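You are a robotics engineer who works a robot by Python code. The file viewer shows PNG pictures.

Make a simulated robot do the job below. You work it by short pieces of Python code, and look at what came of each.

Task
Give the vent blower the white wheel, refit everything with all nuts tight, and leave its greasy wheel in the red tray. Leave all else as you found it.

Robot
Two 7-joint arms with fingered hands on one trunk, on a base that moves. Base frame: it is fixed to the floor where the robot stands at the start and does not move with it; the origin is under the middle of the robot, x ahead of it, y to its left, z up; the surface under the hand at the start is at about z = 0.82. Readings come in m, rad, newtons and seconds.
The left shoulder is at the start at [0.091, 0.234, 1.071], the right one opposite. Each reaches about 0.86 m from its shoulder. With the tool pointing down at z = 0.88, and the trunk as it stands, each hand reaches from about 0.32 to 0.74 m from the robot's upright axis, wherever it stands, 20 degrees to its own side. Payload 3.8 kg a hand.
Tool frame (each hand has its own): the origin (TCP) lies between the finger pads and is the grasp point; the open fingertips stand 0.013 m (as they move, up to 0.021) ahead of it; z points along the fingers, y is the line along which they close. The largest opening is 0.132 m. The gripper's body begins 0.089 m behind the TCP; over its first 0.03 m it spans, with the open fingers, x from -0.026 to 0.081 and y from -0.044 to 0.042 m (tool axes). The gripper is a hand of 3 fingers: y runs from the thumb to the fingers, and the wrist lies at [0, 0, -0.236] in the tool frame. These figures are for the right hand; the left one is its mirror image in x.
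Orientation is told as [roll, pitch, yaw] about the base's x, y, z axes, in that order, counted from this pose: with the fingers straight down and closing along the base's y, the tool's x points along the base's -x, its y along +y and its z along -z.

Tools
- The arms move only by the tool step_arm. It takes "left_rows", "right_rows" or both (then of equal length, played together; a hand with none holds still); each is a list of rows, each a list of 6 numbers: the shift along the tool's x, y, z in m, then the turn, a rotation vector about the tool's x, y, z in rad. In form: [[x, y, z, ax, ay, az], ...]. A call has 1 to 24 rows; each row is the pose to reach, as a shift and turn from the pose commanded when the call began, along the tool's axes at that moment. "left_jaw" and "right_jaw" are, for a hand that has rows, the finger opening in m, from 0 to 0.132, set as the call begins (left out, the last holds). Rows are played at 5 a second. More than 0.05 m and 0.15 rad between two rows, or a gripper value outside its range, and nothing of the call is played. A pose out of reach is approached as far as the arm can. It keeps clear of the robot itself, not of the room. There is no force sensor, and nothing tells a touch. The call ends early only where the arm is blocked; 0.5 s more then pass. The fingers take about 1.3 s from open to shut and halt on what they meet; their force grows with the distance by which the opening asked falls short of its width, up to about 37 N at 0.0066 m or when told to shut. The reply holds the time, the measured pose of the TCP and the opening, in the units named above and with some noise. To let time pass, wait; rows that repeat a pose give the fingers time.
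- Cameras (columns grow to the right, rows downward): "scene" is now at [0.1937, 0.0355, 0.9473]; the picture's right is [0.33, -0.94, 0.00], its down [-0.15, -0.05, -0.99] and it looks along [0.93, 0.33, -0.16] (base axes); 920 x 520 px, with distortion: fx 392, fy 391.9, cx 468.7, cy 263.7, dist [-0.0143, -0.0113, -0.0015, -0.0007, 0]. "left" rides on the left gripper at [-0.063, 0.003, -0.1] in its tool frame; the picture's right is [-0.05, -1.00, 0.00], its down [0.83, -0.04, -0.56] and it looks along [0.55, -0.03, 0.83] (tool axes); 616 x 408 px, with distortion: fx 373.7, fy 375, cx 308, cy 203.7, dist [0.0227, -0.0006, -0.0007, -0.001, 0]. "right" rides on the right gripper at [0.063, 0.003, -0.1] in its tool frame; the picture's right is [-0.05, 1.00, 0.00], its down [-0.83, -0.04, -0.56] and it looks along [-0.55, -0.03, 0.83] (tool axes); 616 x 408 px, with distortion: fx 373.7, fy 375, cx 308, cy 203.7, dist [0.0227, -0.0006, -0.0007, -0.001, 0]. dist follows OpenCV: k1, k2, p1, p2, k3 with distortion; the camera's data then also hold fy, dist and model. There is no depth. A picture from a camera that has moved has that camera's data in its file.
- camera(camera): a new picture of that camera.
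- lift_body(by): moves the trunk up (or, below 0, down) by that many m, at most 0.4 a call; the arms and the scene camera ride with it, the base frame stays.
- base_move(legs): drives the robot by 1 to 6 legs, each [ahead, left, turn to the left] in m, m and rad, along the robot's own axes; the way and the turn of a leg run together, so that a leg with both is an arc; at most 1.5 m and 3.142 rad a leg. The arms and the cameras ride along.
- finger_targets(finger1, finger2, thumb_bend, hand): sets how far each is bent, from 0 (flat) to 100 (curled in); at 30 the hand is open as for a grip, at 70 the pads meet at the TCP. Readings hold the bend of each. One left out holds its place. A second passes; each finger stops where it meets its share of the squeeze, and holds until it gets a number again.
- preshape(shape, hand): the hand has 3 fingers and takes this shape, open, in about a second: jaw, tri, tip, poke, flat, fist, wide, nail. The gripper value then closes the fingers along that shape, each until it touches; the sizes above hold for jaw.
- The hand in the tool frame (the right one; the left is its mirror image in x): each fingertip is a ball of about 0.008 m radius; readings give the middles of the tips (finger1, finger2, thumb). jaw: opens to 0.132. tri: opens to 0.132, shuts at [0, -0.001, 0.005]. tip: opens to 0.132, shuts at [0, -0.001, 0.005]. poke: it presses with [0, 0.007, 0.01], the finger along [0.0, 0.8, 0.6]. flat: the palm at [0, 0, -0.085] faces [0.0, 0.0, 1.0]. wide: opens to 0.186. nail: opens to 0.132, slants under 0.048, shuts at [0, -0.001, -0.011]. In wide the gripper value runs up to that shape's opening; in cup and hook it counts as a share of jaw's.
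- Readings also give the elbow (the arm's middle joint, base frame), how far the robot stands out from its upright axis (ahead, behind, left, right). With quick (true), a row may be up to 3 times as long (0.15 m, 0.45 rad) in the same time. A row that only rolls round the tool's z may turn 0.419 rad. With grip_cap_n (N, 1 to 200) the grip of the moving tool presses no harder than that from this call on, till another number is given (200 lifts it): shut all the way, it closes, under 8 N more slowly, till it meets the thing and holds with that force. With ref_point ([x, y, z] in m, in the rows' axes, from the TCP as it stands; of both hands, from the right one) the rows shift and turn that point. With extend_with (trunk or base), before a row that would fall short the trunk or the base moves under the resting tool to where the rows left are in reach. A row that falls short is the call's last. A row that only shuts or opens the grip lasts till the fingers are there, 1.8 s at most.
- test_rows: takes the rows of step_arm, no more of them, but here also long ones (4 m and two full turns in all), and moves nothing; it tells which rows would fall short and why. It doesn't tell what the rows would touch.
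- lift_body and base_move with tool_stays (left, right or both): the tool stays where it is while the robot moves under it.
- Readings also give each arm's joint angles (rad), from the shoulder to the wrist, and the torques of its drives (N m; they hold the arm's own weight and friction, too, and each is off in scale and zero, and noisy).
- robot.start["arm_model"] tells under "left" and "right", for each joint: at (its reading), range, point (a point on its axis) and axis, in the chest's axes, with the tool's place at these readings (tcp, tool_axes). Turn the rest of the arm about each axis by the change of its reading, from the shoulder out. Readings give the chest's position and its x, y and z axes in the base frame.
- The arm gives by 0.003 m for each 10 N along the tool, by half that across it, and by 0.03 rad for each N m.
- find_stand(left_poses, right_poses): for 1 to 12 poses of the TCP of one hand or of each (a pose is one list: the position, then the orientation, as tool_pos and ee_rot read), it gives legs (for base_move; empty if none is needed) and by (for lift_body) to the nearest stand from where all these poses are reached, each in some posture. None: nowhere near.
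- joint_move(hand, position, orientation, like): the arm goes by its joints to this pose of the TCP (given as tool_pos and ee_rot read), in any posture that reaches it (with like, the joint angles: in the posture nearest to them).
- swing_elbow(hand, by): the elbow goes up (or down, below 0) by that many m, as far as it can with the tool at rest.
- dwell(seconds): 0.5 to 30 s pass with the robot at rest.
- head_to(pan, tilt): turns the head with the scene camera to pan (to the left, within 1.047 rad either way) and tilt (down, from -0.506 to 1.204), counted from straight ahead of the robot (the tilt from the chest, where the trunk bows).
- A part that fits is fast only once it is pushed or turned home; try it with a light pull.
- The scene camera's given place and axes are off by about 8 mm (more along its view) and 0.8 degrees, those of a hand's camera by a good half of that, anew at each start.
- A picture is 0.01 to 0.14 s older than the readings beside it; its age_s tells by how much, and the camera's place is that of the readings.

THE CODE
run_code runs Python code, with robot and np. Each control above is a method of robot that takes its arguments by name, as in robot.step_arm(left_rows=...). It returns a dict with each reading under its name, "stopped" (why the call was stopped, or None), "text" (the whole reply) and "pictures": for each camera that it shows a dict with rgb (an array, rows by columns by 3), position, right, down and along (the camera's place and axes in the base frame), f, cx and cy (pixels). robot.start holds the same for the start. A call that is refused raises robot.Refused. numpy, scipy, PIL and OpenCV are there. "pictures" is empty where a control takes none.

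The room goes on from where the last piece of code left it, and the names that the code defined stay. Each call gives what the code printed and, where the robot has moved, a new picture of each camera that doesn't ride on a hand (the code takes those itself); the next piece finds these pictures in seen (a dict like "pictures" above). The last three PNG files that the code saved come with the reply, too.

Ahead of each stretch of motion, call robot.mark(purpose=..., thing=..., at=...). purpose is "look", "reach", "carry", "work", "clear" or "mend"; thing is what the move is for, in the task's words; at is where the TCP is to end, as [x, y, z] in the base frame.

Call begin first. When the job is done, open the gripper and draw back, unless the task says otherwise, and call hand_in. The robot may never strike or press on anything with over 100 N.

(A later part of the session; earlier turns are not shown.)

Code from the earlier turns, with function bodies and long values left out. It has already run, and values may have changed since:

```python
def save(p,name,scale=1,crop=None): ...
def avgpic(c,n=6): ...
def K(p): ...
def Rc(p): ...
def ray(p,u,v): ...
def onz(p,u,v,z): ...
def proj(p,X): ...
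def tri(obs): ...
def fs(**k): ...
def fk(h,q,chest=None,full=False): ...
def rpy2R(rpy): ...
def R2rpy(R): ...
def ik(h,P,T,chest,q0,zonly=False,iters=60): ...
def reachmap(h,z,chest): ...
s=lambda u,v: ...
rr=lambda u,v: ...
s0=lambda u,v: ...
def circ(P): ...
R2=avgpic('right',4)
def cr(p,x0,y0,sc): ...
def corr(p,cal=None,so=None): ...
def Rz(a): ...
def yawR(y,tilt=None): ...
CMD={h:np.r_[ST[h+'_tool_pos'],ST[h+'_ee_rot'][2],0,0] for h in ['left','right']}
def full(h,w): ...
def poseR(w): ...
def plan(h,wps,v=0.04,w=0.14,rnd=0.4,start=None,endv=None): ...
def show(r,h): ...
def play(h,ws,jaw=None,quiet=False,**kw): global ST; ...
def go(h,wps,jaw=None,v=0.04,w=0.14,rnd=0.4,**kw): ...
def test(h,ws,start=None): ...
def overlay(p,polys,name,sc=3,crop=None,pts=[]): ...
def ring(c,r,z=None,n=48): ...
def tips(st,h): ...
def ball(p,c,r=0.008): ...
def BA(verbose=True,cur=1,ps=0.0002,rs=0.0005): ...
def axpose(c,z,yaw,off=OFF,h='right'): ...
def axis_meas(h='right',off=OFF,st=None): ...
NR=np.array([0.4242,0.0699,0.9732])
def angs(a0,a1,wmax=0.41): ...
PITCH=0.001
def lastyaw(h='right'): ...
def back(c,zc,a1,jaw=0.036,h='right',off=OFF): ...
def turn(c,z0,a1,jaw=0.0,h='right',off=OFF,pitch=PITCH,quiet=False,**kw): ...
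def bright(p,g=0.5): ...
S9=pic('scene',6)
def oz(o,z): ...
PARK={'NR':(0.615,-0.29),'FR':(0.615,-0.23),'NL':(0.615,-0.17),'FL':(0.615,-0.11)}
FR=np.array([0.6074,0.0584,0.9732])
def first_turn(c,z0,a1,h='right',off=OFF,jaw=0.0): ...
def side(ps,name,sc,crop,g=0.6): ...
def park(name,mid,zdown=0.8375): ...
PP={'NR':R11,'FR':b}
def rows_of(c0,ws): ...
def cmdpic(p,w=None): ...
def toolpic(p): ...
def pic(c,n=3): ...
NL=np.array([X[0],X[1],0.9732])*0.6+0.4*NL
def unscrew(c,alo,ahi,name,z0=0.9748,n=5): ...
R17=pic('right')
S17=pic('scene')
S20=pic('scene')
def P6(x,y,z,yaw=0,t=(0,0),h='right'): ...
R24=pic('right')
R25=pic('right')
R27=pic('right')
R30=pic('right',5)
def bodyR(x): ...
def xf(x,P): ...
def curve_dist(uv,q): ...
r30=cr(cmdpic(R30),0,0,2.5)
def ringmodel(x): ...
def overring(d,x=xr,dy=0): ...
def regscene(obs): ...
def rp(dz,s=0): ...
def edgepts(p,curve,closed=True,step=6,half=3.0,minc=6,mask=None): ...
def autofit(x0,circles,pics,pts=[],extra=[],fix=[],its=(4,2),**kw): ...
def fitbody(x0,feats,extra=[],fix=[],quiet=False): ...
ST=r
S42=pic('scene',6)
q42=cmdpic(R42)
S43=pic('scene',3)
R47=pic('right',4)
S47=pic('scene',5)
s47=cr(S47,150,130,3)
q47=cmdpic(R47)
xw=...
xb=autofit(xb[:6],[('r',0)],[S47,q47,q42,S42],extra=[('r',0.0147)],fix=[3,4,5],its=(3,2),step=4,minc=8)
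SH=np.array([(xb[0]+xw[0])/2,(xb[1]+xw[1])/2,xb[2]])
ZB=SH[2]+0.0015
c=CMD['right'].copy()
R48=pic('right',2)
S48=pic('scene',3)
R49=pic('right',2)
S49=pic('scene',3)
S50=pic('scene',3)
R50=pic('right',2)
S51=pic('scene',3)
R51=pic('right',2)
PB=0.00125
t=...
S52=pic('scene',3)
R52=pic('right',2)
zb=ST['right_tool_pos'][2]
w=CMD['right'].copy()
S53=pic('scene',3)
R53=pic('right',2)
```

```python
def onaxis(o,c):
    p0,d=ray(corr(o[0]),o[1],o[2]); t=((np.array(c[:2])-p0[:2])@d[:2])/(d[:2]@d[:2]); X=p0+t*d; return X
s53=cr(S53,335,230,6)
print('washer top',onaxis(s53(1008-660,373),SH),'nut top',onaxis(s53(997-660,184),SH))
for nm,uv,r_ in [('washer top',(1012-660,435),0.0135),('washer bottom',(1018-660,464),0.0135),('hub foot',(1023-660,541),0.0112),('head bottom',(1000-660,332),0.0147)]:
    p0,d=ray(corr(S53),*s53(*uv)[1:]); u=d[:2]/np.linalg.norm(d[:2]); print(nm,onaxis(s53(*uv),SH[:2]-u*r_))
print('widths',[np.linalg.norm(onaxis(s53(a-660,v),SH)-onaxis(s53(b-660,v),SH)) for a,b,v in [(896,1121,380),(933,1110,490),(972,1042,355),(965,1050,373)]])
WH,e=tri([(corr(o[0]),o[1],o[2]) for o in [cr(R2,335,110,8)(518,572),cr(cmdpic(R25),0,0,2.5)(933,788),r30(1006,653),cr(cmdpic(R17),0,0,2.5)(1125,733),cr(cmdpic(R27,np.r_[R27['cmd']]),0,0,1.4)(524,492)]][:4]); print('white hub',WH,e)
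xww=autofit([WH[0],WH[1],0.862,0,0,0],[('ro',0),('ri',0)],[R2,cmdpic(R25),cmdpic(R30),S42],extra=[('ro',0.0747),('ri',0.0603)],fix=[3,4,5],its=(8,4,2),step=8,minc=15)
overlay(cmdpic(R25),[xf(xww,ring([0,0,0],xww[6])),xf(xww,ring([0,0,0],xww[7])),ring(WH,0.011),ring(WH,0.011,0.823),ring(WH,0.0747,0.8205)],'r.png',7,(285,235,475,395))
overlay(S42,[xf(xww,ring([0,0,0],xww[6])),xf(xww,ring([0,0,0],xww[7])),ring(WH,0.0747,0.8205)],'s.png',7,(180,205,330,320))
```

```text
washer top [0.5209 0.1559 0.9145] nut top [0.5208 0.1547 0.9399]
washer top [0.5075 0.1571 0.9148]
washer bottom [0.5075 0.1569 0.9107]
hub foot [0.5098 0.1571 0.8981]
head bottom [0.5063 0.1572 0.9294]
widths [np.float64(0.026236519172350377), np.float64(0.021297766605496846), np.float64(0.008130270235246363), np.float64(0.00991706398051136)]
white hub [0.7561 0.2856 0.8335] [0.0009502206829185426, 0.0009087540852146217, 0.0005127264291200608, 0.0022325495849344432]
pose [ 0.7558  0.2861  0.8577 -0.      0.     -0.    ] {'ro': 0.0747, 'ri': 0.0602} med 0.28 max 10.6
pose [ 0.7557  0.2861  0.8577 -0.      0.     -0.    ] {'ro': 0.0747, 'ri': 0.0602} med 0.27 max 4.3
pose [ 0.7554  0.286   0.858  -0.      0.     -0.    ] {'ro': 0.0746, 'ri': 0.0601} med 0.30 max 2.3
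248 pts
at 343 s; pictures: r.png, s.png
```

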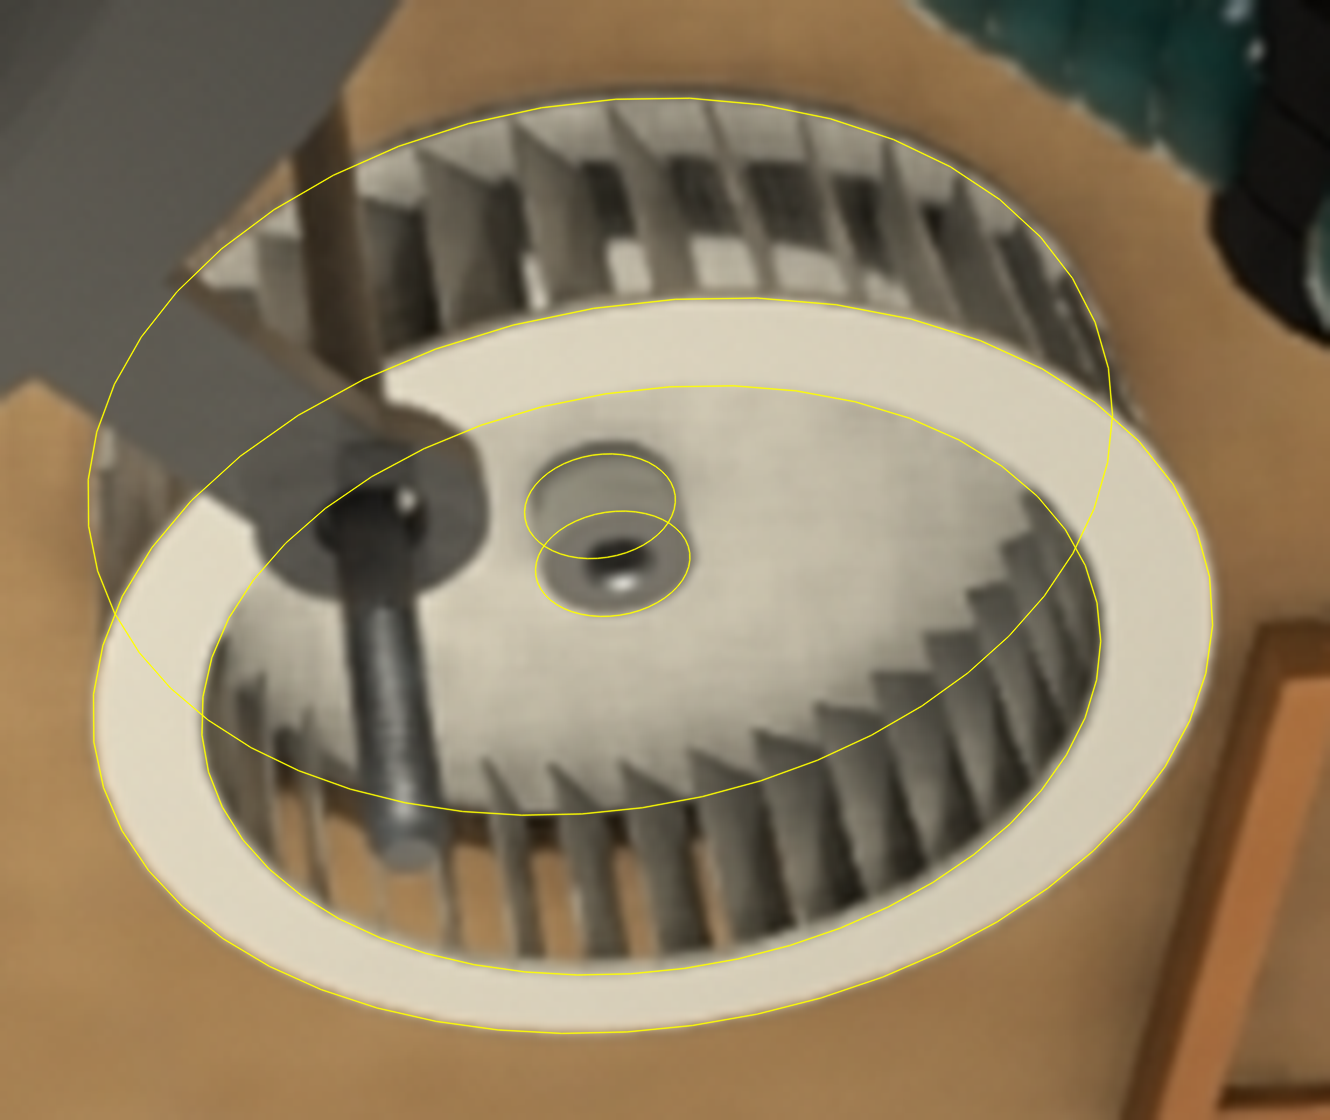

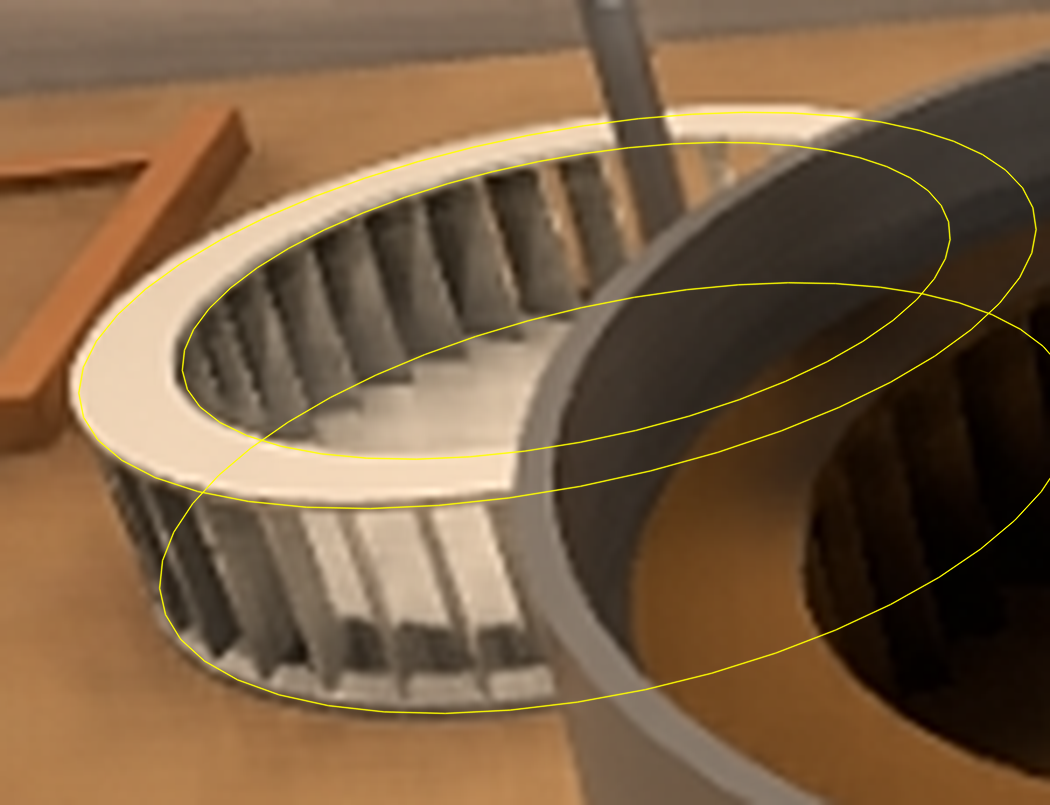

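```python
def intool(o,xt,h='right'):
    st=o[0]['st']; T=rpy2R(st[h+'_ee_rot']); p=np.array(st[h+'_tool_pos']); p0,d=ray(corr(o[0]),o[1],o[2]); p0=T.T@(p0-p); d=T.T@d
    return p0+d*(xt-p0[0])/d[0]
print('gap',S9['st']['right_finger_gap'],S9['st']['right_fingertips'])
for nm,uv,xt in [('thumb prox',(484,171),-0.010),('thumb dist',(530,233),-0.009),('fing prox',(728,185),-0.022),('fing dist',(673,259),-0.021),('fing prox edge',(753,186),-0.022),('fing dist edge',(695,260),-0.021),('thumb prox edge',(462,171),-0.01)]:
    print(nm,intool((S9,*uv),xt))
s43=cr(S43,170,170,5); print('gap',S43['st']['right_finger_gap'])
for nm,o,xt in [('thumb prox',s43(793,128),0.010),('thumb dist',s43(677,362),0.009),('fing dist',s43(57,510),0.021),('fing prox',(S43,135,221),0.022)]: print(nm,intool(o,xt))
print('gap',S17['st']['right_finger_gap'])
for nm,o,xt in [('thumb prox',(S17,470,68),0.010),('thumb dist',(S17,441,126),0.009),('fing dist',(S17,301,146),0.021),('fing prox',(S17,266,75),0.022)]: print(nm,intool(o,xt))
print('gap',S20['st']['right_finger_gap']); s20=cr(S20,50,60,2.6)
for nm,o,xt in [('thumb prox',(S20,452,32),0.010),('thumb dist',s20(947,73),0.009),('fing dist',s20(719,117),0.021),('fing prox',(S20,283,35),0.022)]: print(nm,intool(o,xt))
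for pos in [(0.7555,0.286,0.84),(0.7555,0.286,0.95)]:
    print(robot.find_stand(left_poses=[list(pos)+[0,0,0]])['text'],robot.find_stand(right_poses=[list(pos)+[0,0,0]])['text'])
print(robot.find_stand(right_poses=[[0.76,-0.2,0.845,0,0,0],[0.76,-0.2,0.92,0,0,0]])['text'])
```

```text
gap 0.0222 [[0.012, 0.0164, 0.0044], [-0.0111, 0.0177, 0.0053], [0.0003, -0.0157, 0.0022]]
thumb prox [-0.01   -0.0466 -0.0411]
thumb dist [-0.009  -0.0255 -0.0133]
fing prox [-0.022   0.045  -0.0421]
fing dist [-0.021   0.0334 -0.0097]
fing prox edge [-0.022   0.054  -0.0421]
fing dist edge [-0.021   0.0422 -0.0096]
thumb prox edge [-0.01   -0.0558 -0.0408]
gap 0.0245
thumb prox [ 0.01   -0.0492 -0.0401]
thumb dist [ 0.009  -0.0307 -0.0116]
fing dist [ 0.021   0.035  -0.0083]
fing prox [ 0.022   0.0457 -0.0406]
gap 0.0353
thumb prox [ 0.01   -0.0538 -0.0432]
thumb dist [ 0.009  -0.0367 -0.0133]
fing dist [ 0.021   0.0391 -0.0098]
fing prox [ 0.022   0.0479 -0.0427]
gap 0.0054
thumb prox [ 0.01   -0.0407 -0.0398]
thumb dist [ 0.009  -0.0191 -0.0135]
fing dist [ 0.021   0.0269 -0.0083]
fing prox [ 0.022   0.0405 -0.0382]
legs: [[0.075, -0.075, 0.0]]
by: -0.2 legs: [[0.075, 0.075, 0.0], [0.0, 0.0, 0.262]]
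by: -0.1
legs: [[0.15, -0.075, 0.0]]
by: 0.0 legs: [[0.15, 0.15, 0.0]]
by: -0.1
legs: [[0.075, 0.0, 0.0], [0.0, 0.0, 0.262]]
by: -0.1
at 343 s; pictures: scene
```

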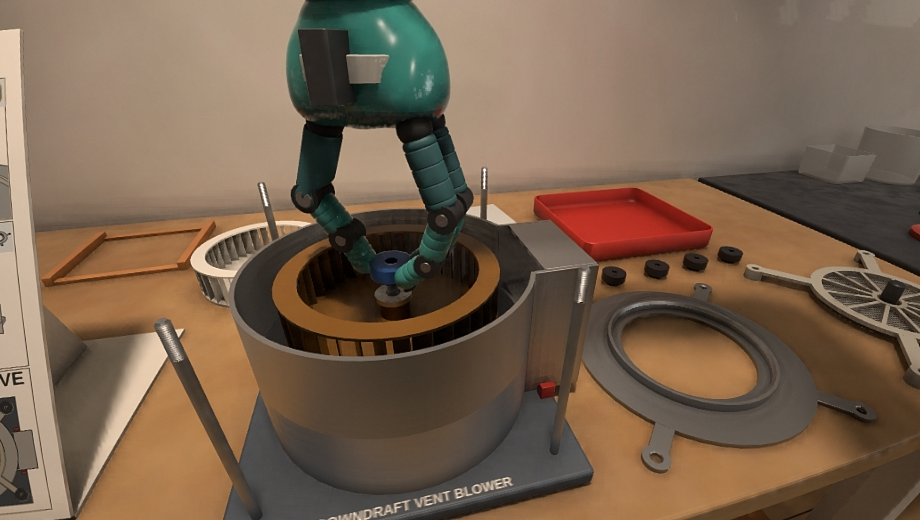

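```python
PARK['B']=(0.627,-0.048); p=PARK['B']; c=CMD['right'].copy()
ws=plan('right',[[c[0],c[1],1.0,c[3]-0.3],[0.58,0.03,1.015,1.3],axpose(p,0.97,0.6),axpose(p,0.85,0.0)])
robot.mark(purpose='carry',thing='blue nut',at=[p[0],p[1],0.838])
play('right',ws+[axpose(p,0.842,0),axpose(p,0.838,0)])
a=pic('right',2)
robot.mark(purpose='clear',thing='blue nut',at=[p[0],p[1],0.865])
c=CMD['right'].copy()
play('right',[c,c+[0,0,0.008,0,0,0],c+[0,0,0.025,0,0,0]],jaw=0.042)
b=pic('right',2); PP['B']=b
robot.mark(purpose='reach',thing='washer',at=[SH[0],SH[1],0.9185])
go('right',[[0.62,-0.04,1.0,0],axpose(SH,1.02,-0.1),axpose(SH,0.955,-0.2)],jaw=0.036)
R54=pic('right',4);S54=pic('scene',5)
side([a,b],'r0.png',4,(240,90,410,250))
overlay(bright(cmdpic(R54),0.7),[ring(SH,0.0131,0.9145),ring(SH,0.0107,0.898),ring(SH,0.003,0.928)],'r.png',7,(250,80,400,220))
overlay(bright(S54,0.7),[ring(SH,0.0131,0.9145),ring(SH,0.0131,0.9107),ring(SH,0.0107,0.898),ring(SH,0.003,0.928)],'s.png',10,(345,250,445,340))
```

```text
t 348.0 right [ 0.6264 -0.0499  0.8383] [-0.004, -0.001, 0.003] err mm [-0.5 -0.1 -0.1] rot [-0.004 -0.001  0.003] gap 0.0238 q [1.517, 0.934, -1.651, 1.358, 1.691, -1.157, -0.867] tq [16.64, 4.76, 6.84, -1.67, 0.1, 0.23, -0.15]  
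t 349.8 right [ 0.6268 -0.0504  0.8632] [-0.004, -0.003, 0.004] err mm [-0.1 -0.6 -0.2] rot [-0.004 -0.003  0.004] gap 0.0415 q [1.55, 0.963, -1.63, 1.389, 1.703, -1.199, -0.862] tq [17.31, 4.04, 7.0, -1.21, 0.08, 0.15, -0.07]  
t 352.6 right [0.5209 0.1546 0.956 ] [-0.002, 0.0, -0.2] err mm [0.4 0.  0.6] rot [-0.002  0.     0.   ] gap 0.0363 q [1.827, 0.731, -1.592, 1.749, 1.759, -1.295, -0.028] tq [15.55, 3.64, 6.93, -1.01, 0.0, 0.31, -0.05]
at 353 s; pictures: scene, r0.png, r.png, s.png
```

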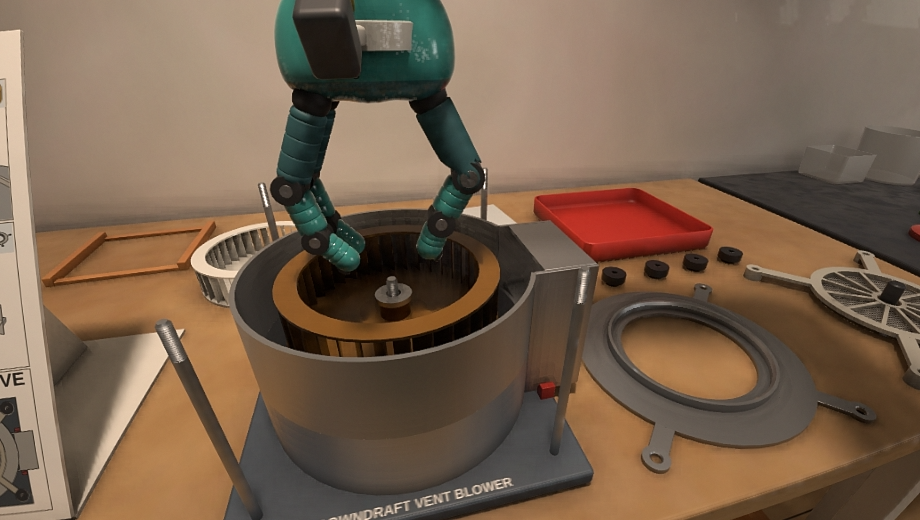

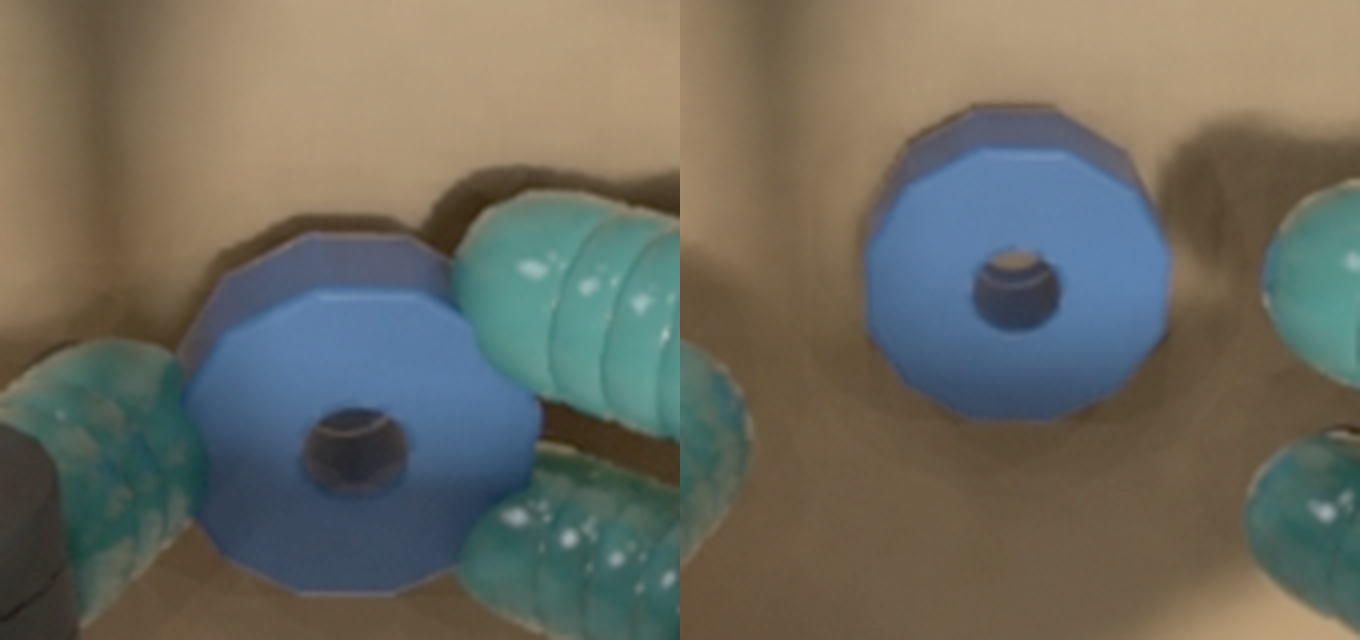

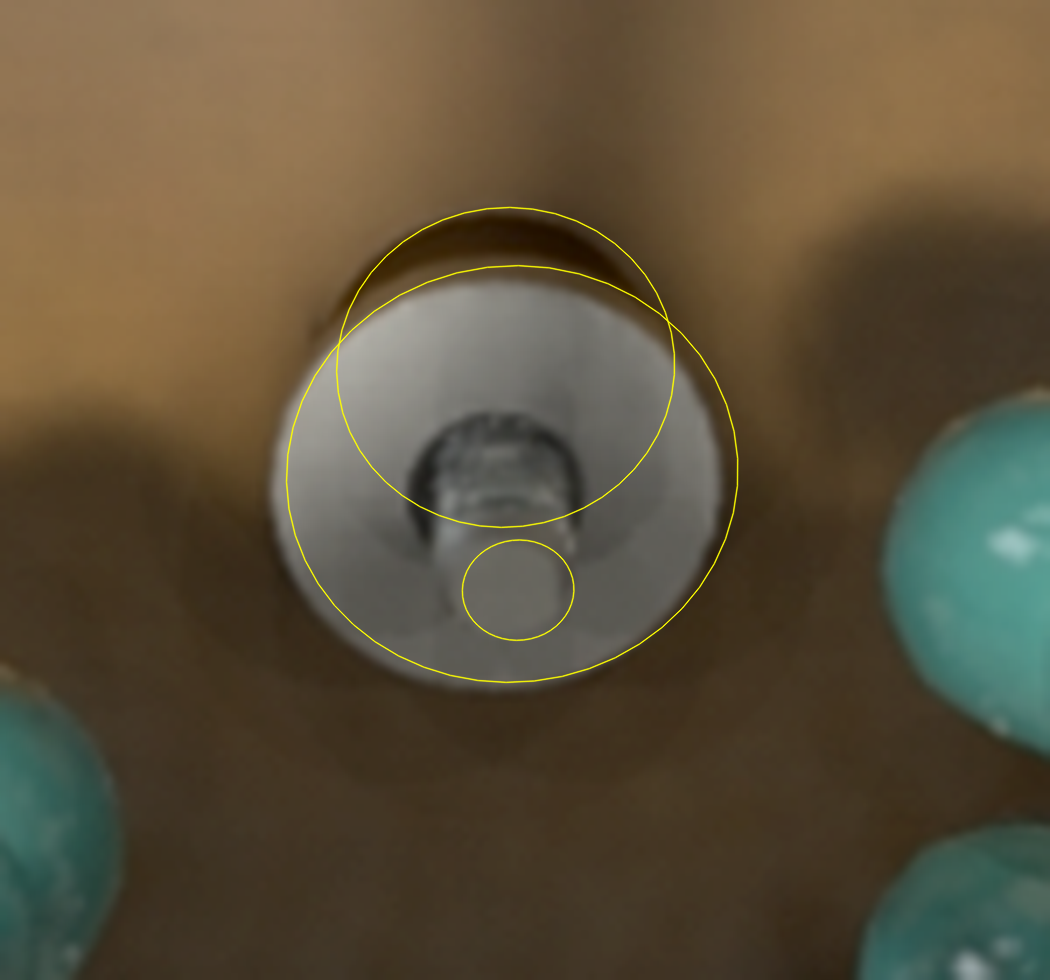

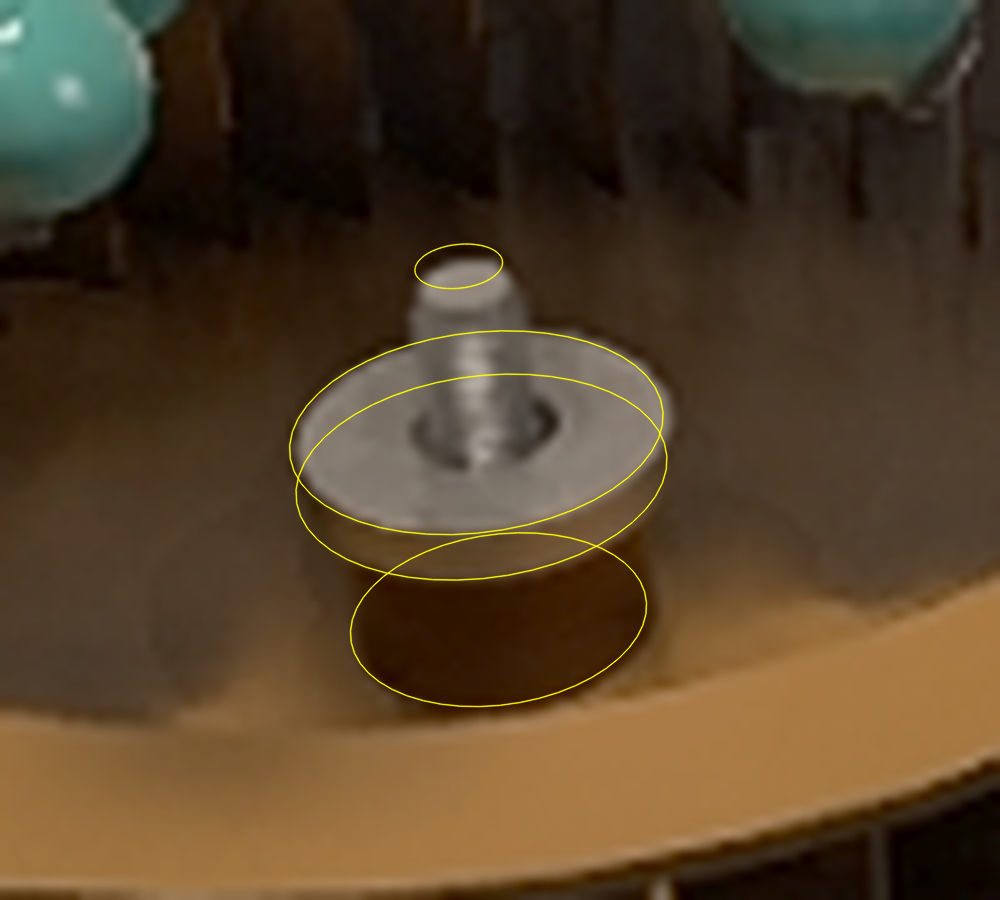

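```python
import inspect
S55=pic('scene',3); R55=pic('right',3)
save(S55,'s.png',1.5); save(bright(R55,0.7),'r.png',2)
```

```text
at 353 s; pictures: s.png, r.png
```

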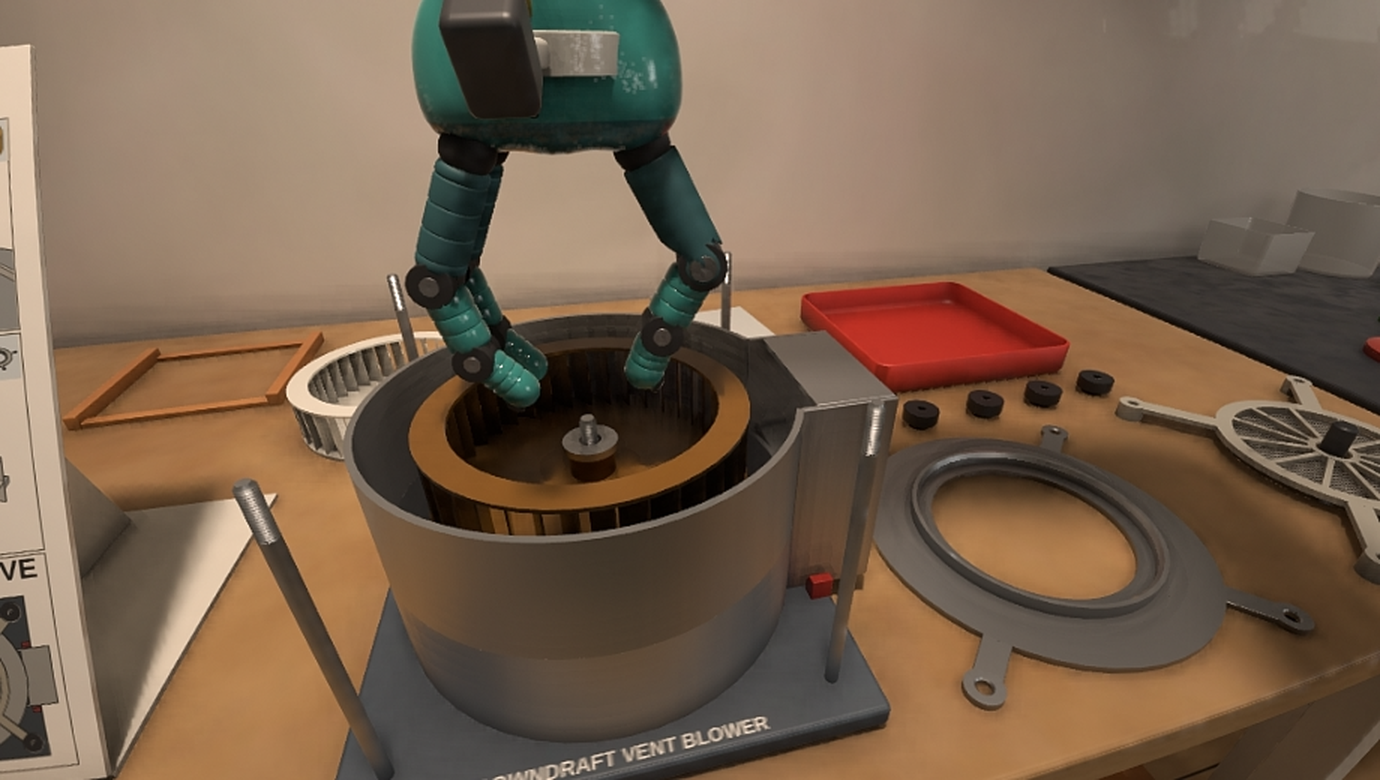

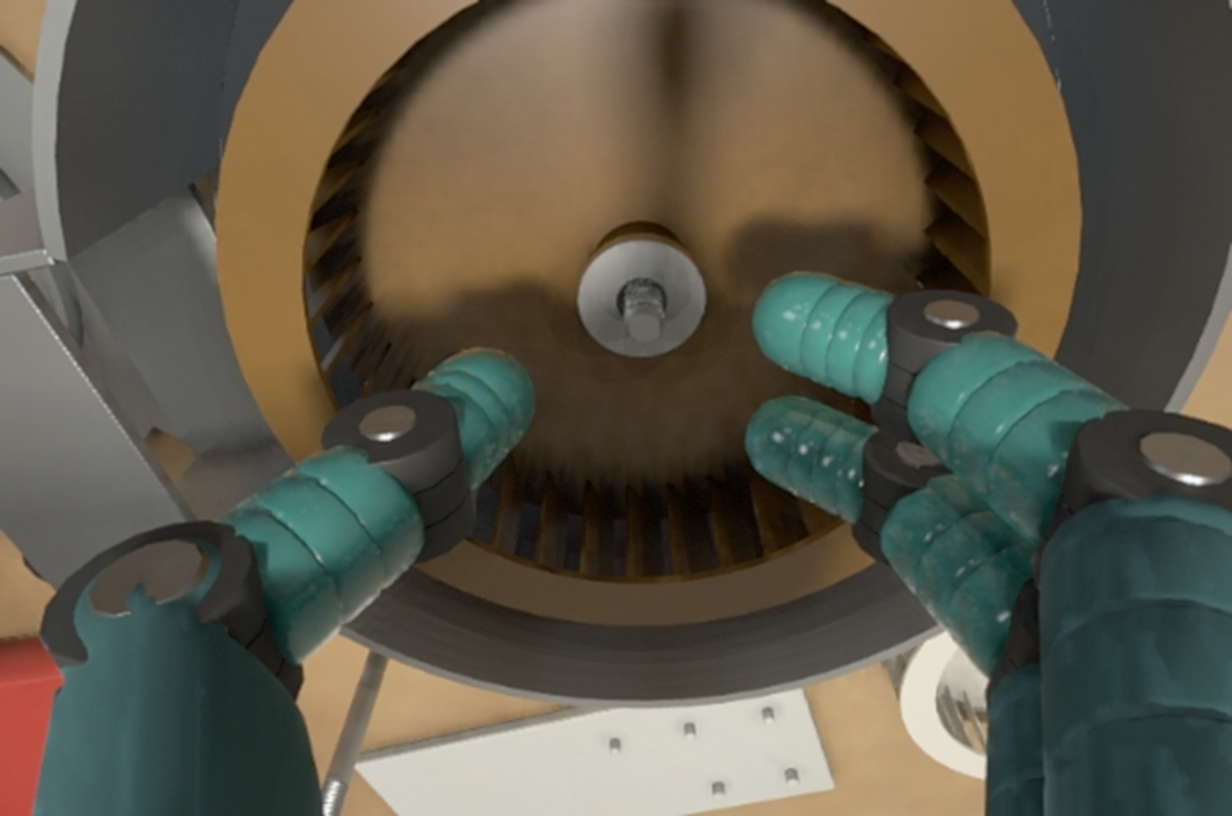

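```python
save(S55,'s.png',6,(720,235,920,400))
WC=np.array([0.5213,0.1557])
ws=plan('right',[axpose(WC,1.0,-0.2),axpose((0.43,-0.1),0.99,-0.3),axpose((0.389,-0.273),0.88,-0.35),axpose((0.389,-0.273),0.84,-0.35)])
print(len(ws)); test(ws=ws,h='right')
print(ST['right_fingertips'],ST['right_finger_gap'])
```

```text
16
every row is in reach
right fingertips at the last pose, as now bent (base frame): [[0.386, -0.246, 0.835], [0.409, -0.254, 0.835], [0.379, -0.3, 0.836]]
[[0.0124, 0.0262, 0.0048], [-0.0117, 0.0263, 0.0051], [-0.0003, -0.027, 0.0046]] 0.0363
at 353 s; pictures: scene, s.png
```

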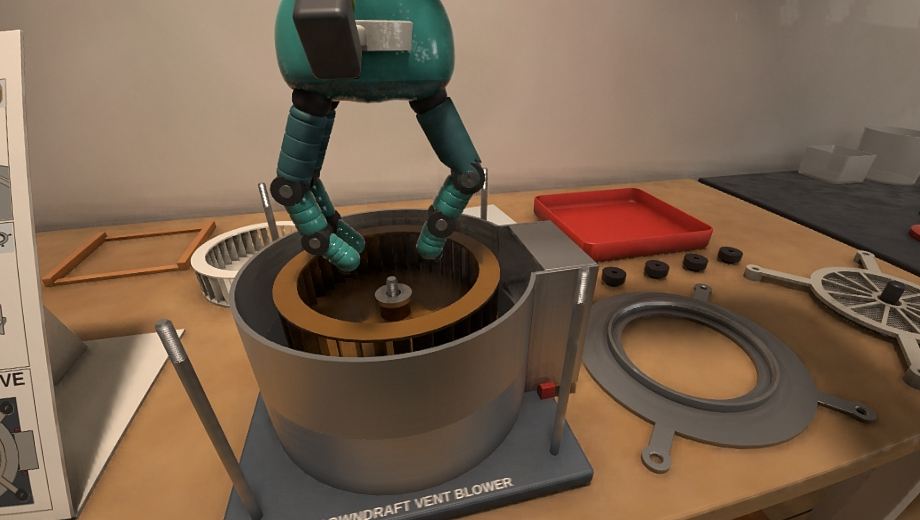

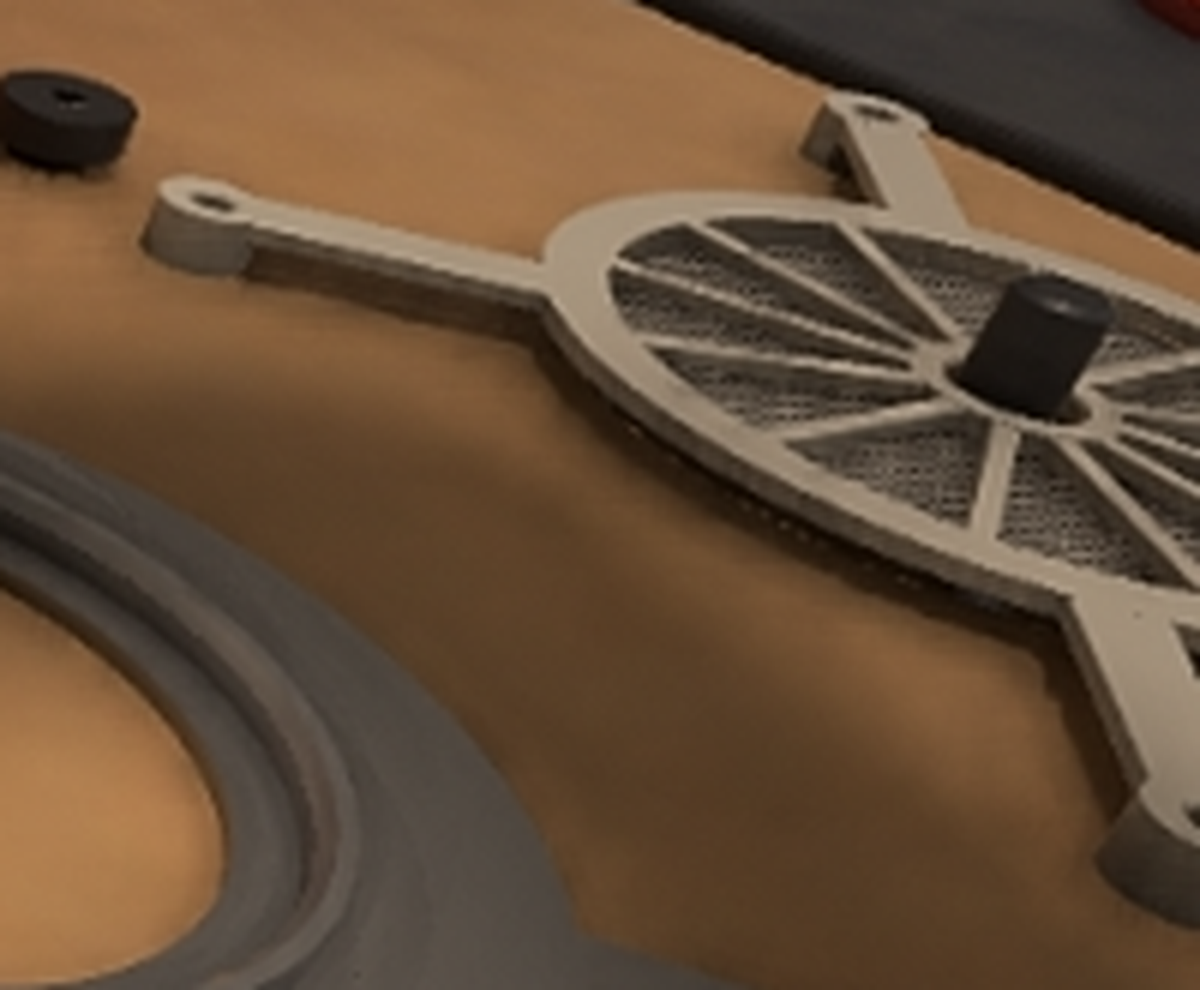

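```python
o=cr(S55,720,235,6); BOSS=oz(o(212,203),0.8335); print(BOSS, oz(o(1062,295),0.8535), oz(o(875,110),0.8335))
ZW=0.9178
robot.mark(purpose='reach',thing='washer',at=[WC[0],WC[1],ZW])
go('right',[axpose(WC,ZW,-0.2)],v=0.015)
a=pic('right',2)
play('right',[CMD['right'].copy()],jaw=0.0,grip_cap_n=8)
b=pic('right',2); print(ST['right_fingertips'])
side([a,b],'r.png',4,(240,110,410,270))
save(pic('scene',2),'s.png',6,(310,220,480,340))
```

```text
[ 0.5692 -0.2786  0.8335] [ 0.4722 -0.3615  0.8535] [ 0.5548 -0.462   0.8335]
t 353.7 right [0.5209 0.1536 0.9171] [0.0, 0.0, -0.198] err mm [ 0.1 -0.3 -1.1] rot [0.    0.    0.002] gap 0.0363 q [1.787, 0.705, -1.642, 1.742, 1.707, -1.23, -0.017] tq [16.47, 3.62, 7.24, -1.14, -0.04, 0.32, -0.07]  
t 355.0 right [0.521  0.1535 0.9174] [0.0, 0.0, -0.198] err mm [ 0.2 -0.4 -0.8] rot [0.    0.    0.002] gap 0.0172 q [1.787, 0.707, -1.642, 1.742, 1.707, -1.23, -0.016] tq [15.72, 3.41, 7.11, -1.1, 0.05, 0.27, -0.09]  
[[0.0122, 0.0172, 0.0051], [-0.0125, 0.0168, 0.0051], [0.0002, -0.0172, 0.0042]]
at 355 s; pictures: scene, r.png, s.png
```

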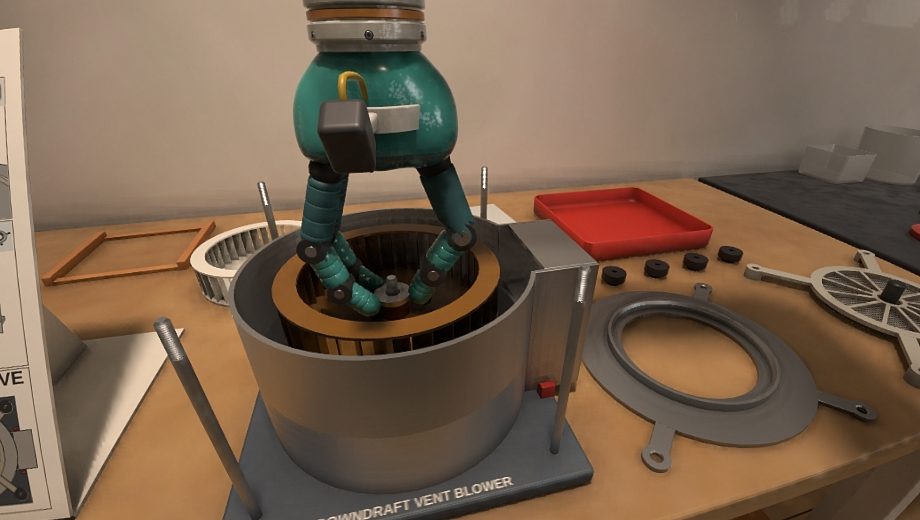

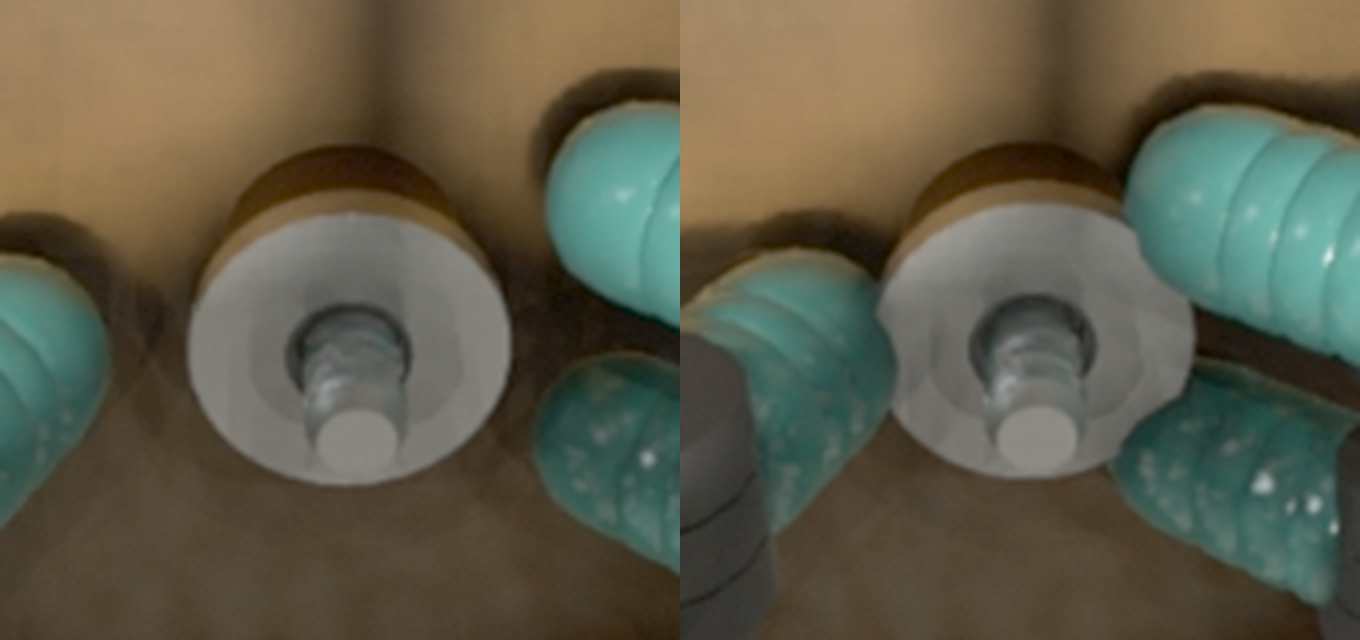

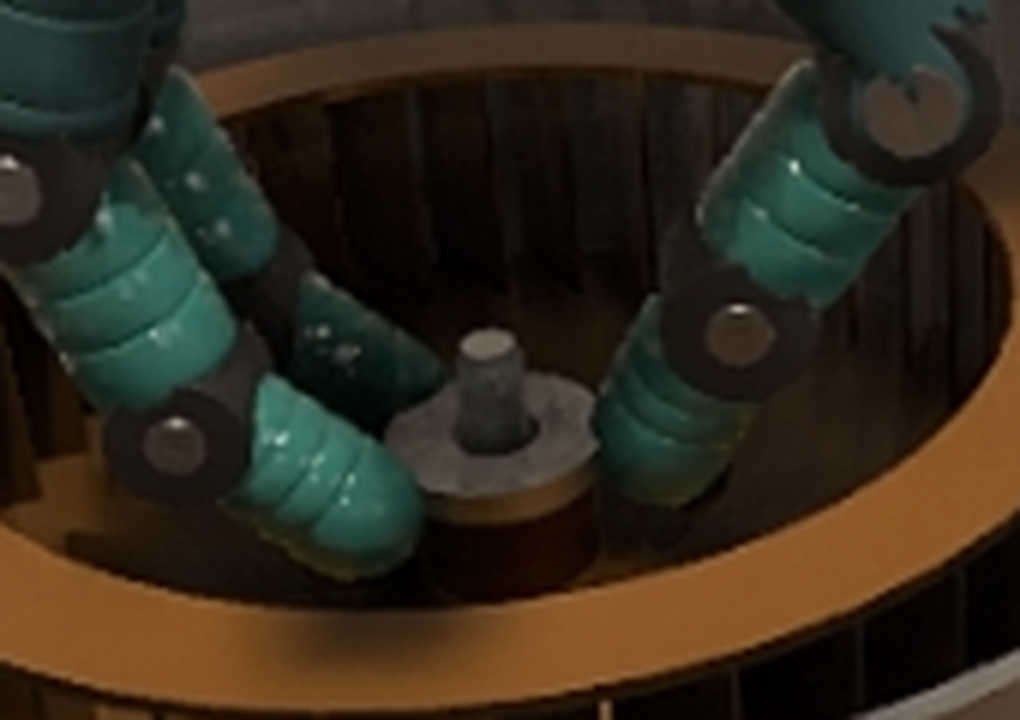

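```python
robot.mark(purpose='carry',thing='washer',at=[BOSS[0],BOSS[1],0.838])
go('right',[axpose(WC,0.94,-0.2)],v=0.008)
b=pic('right',2); print(ST['right_fingertips'])
save(bright(b,0.7),'r.png',4,(200,90,450,290))
save(pic('scene',2),'s.png',6,(310,200,480,340))
```

```text
t 356.2 right [0.5204 0.1535 0.9404] [0.0, 0.0, -0.198] err mm [-0.4 -0.4  0. ] rot [0.    0.    0.002] gap 0.0171 q [1.815, 0.728, -1.614, 1.751, 1.74, -1.265, -0.024] tq [16.33, 3.63, 7.2, -1.21, 0.14, 0.16, -0.19]  
[[0.0122, 0.0172, 0.0051], [-0.0125, 0.0168, 0.0051], [-0.0003, -0.0155, 0.0041]]
at 356 s; pictures: scene, r.png, s.png
```

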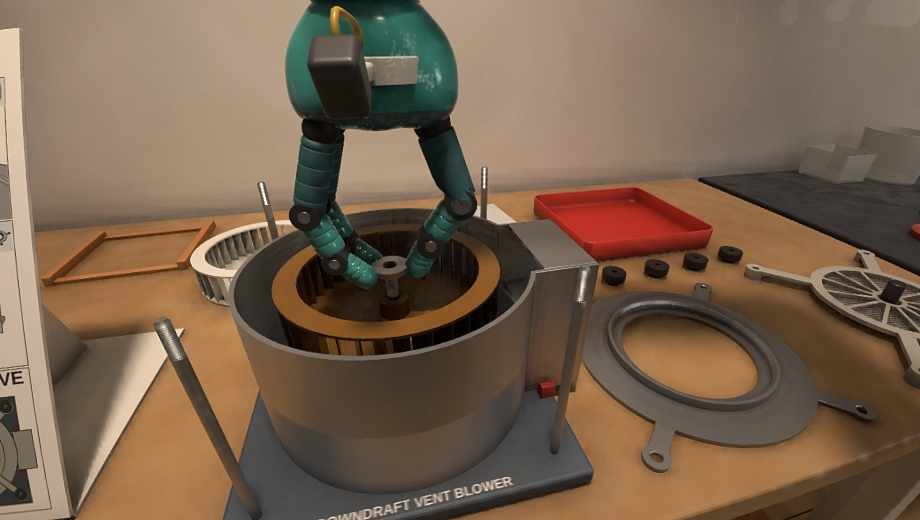

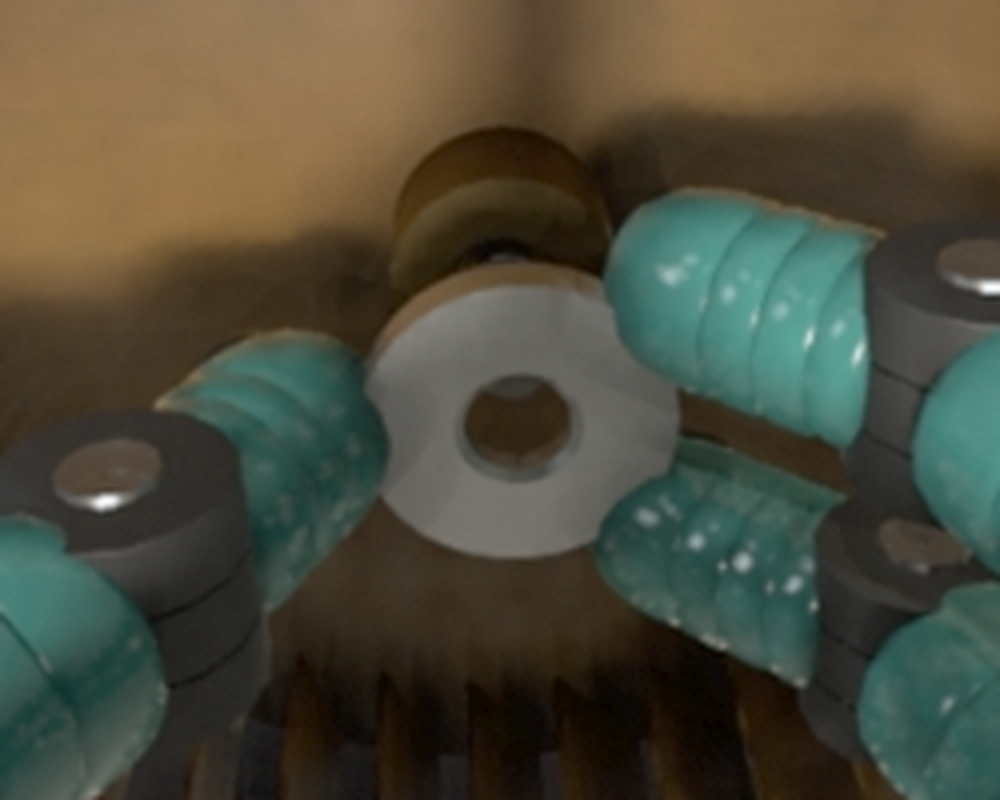

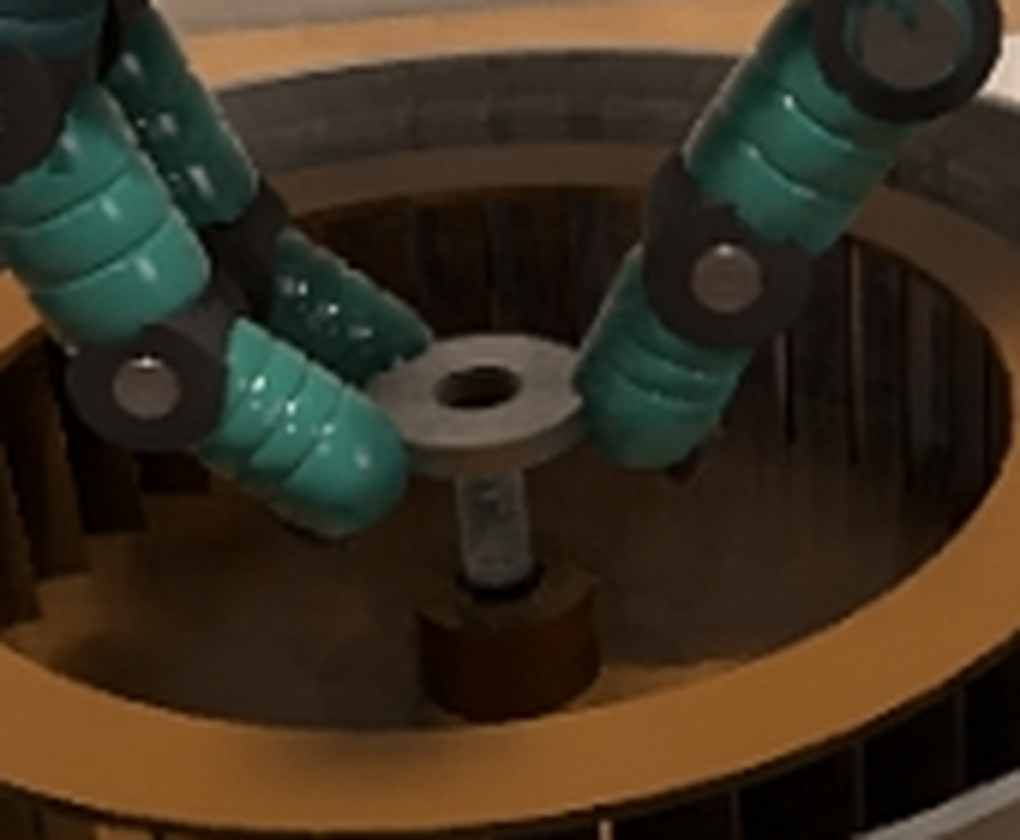

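```python
BOSS=np.array([0.571,-0.282,0.8335])
go('right',[axpose(WC,0.985,-0.15),axpose((0.535,-0.06),0.985,0.1),axpose(BOSS,0.905,0.44),axpose(BOSS,0.865,0.44)],v=0.03)
R56=pic('right',3); S56=pic('scene',2)
overlay(cmdpic(bright(R56,0.8)),[ring(BOSS,0.0095)],'r.png',4,(200,70,450,290),[BOSS])
save(S56,'s.png',6,(680,170,850,320))
```

```text
t 360.4 right [ 0.5727 -0.2837  0.8654] [-0.003, -0.005, 0.44] err mm [ 1.  -0.1  0. ] rot [-0.001 -0.006 -0.   ] gap 0.0167 q [1.389, 1.389, -1.621, 1.356, 1.806, -1.141, -1.808] tq [13.32, 6.19, 6.48, -0.91, -0.01, 0.29, -0.04]
at 360 s; pictures: scene, r.png, s.png
```

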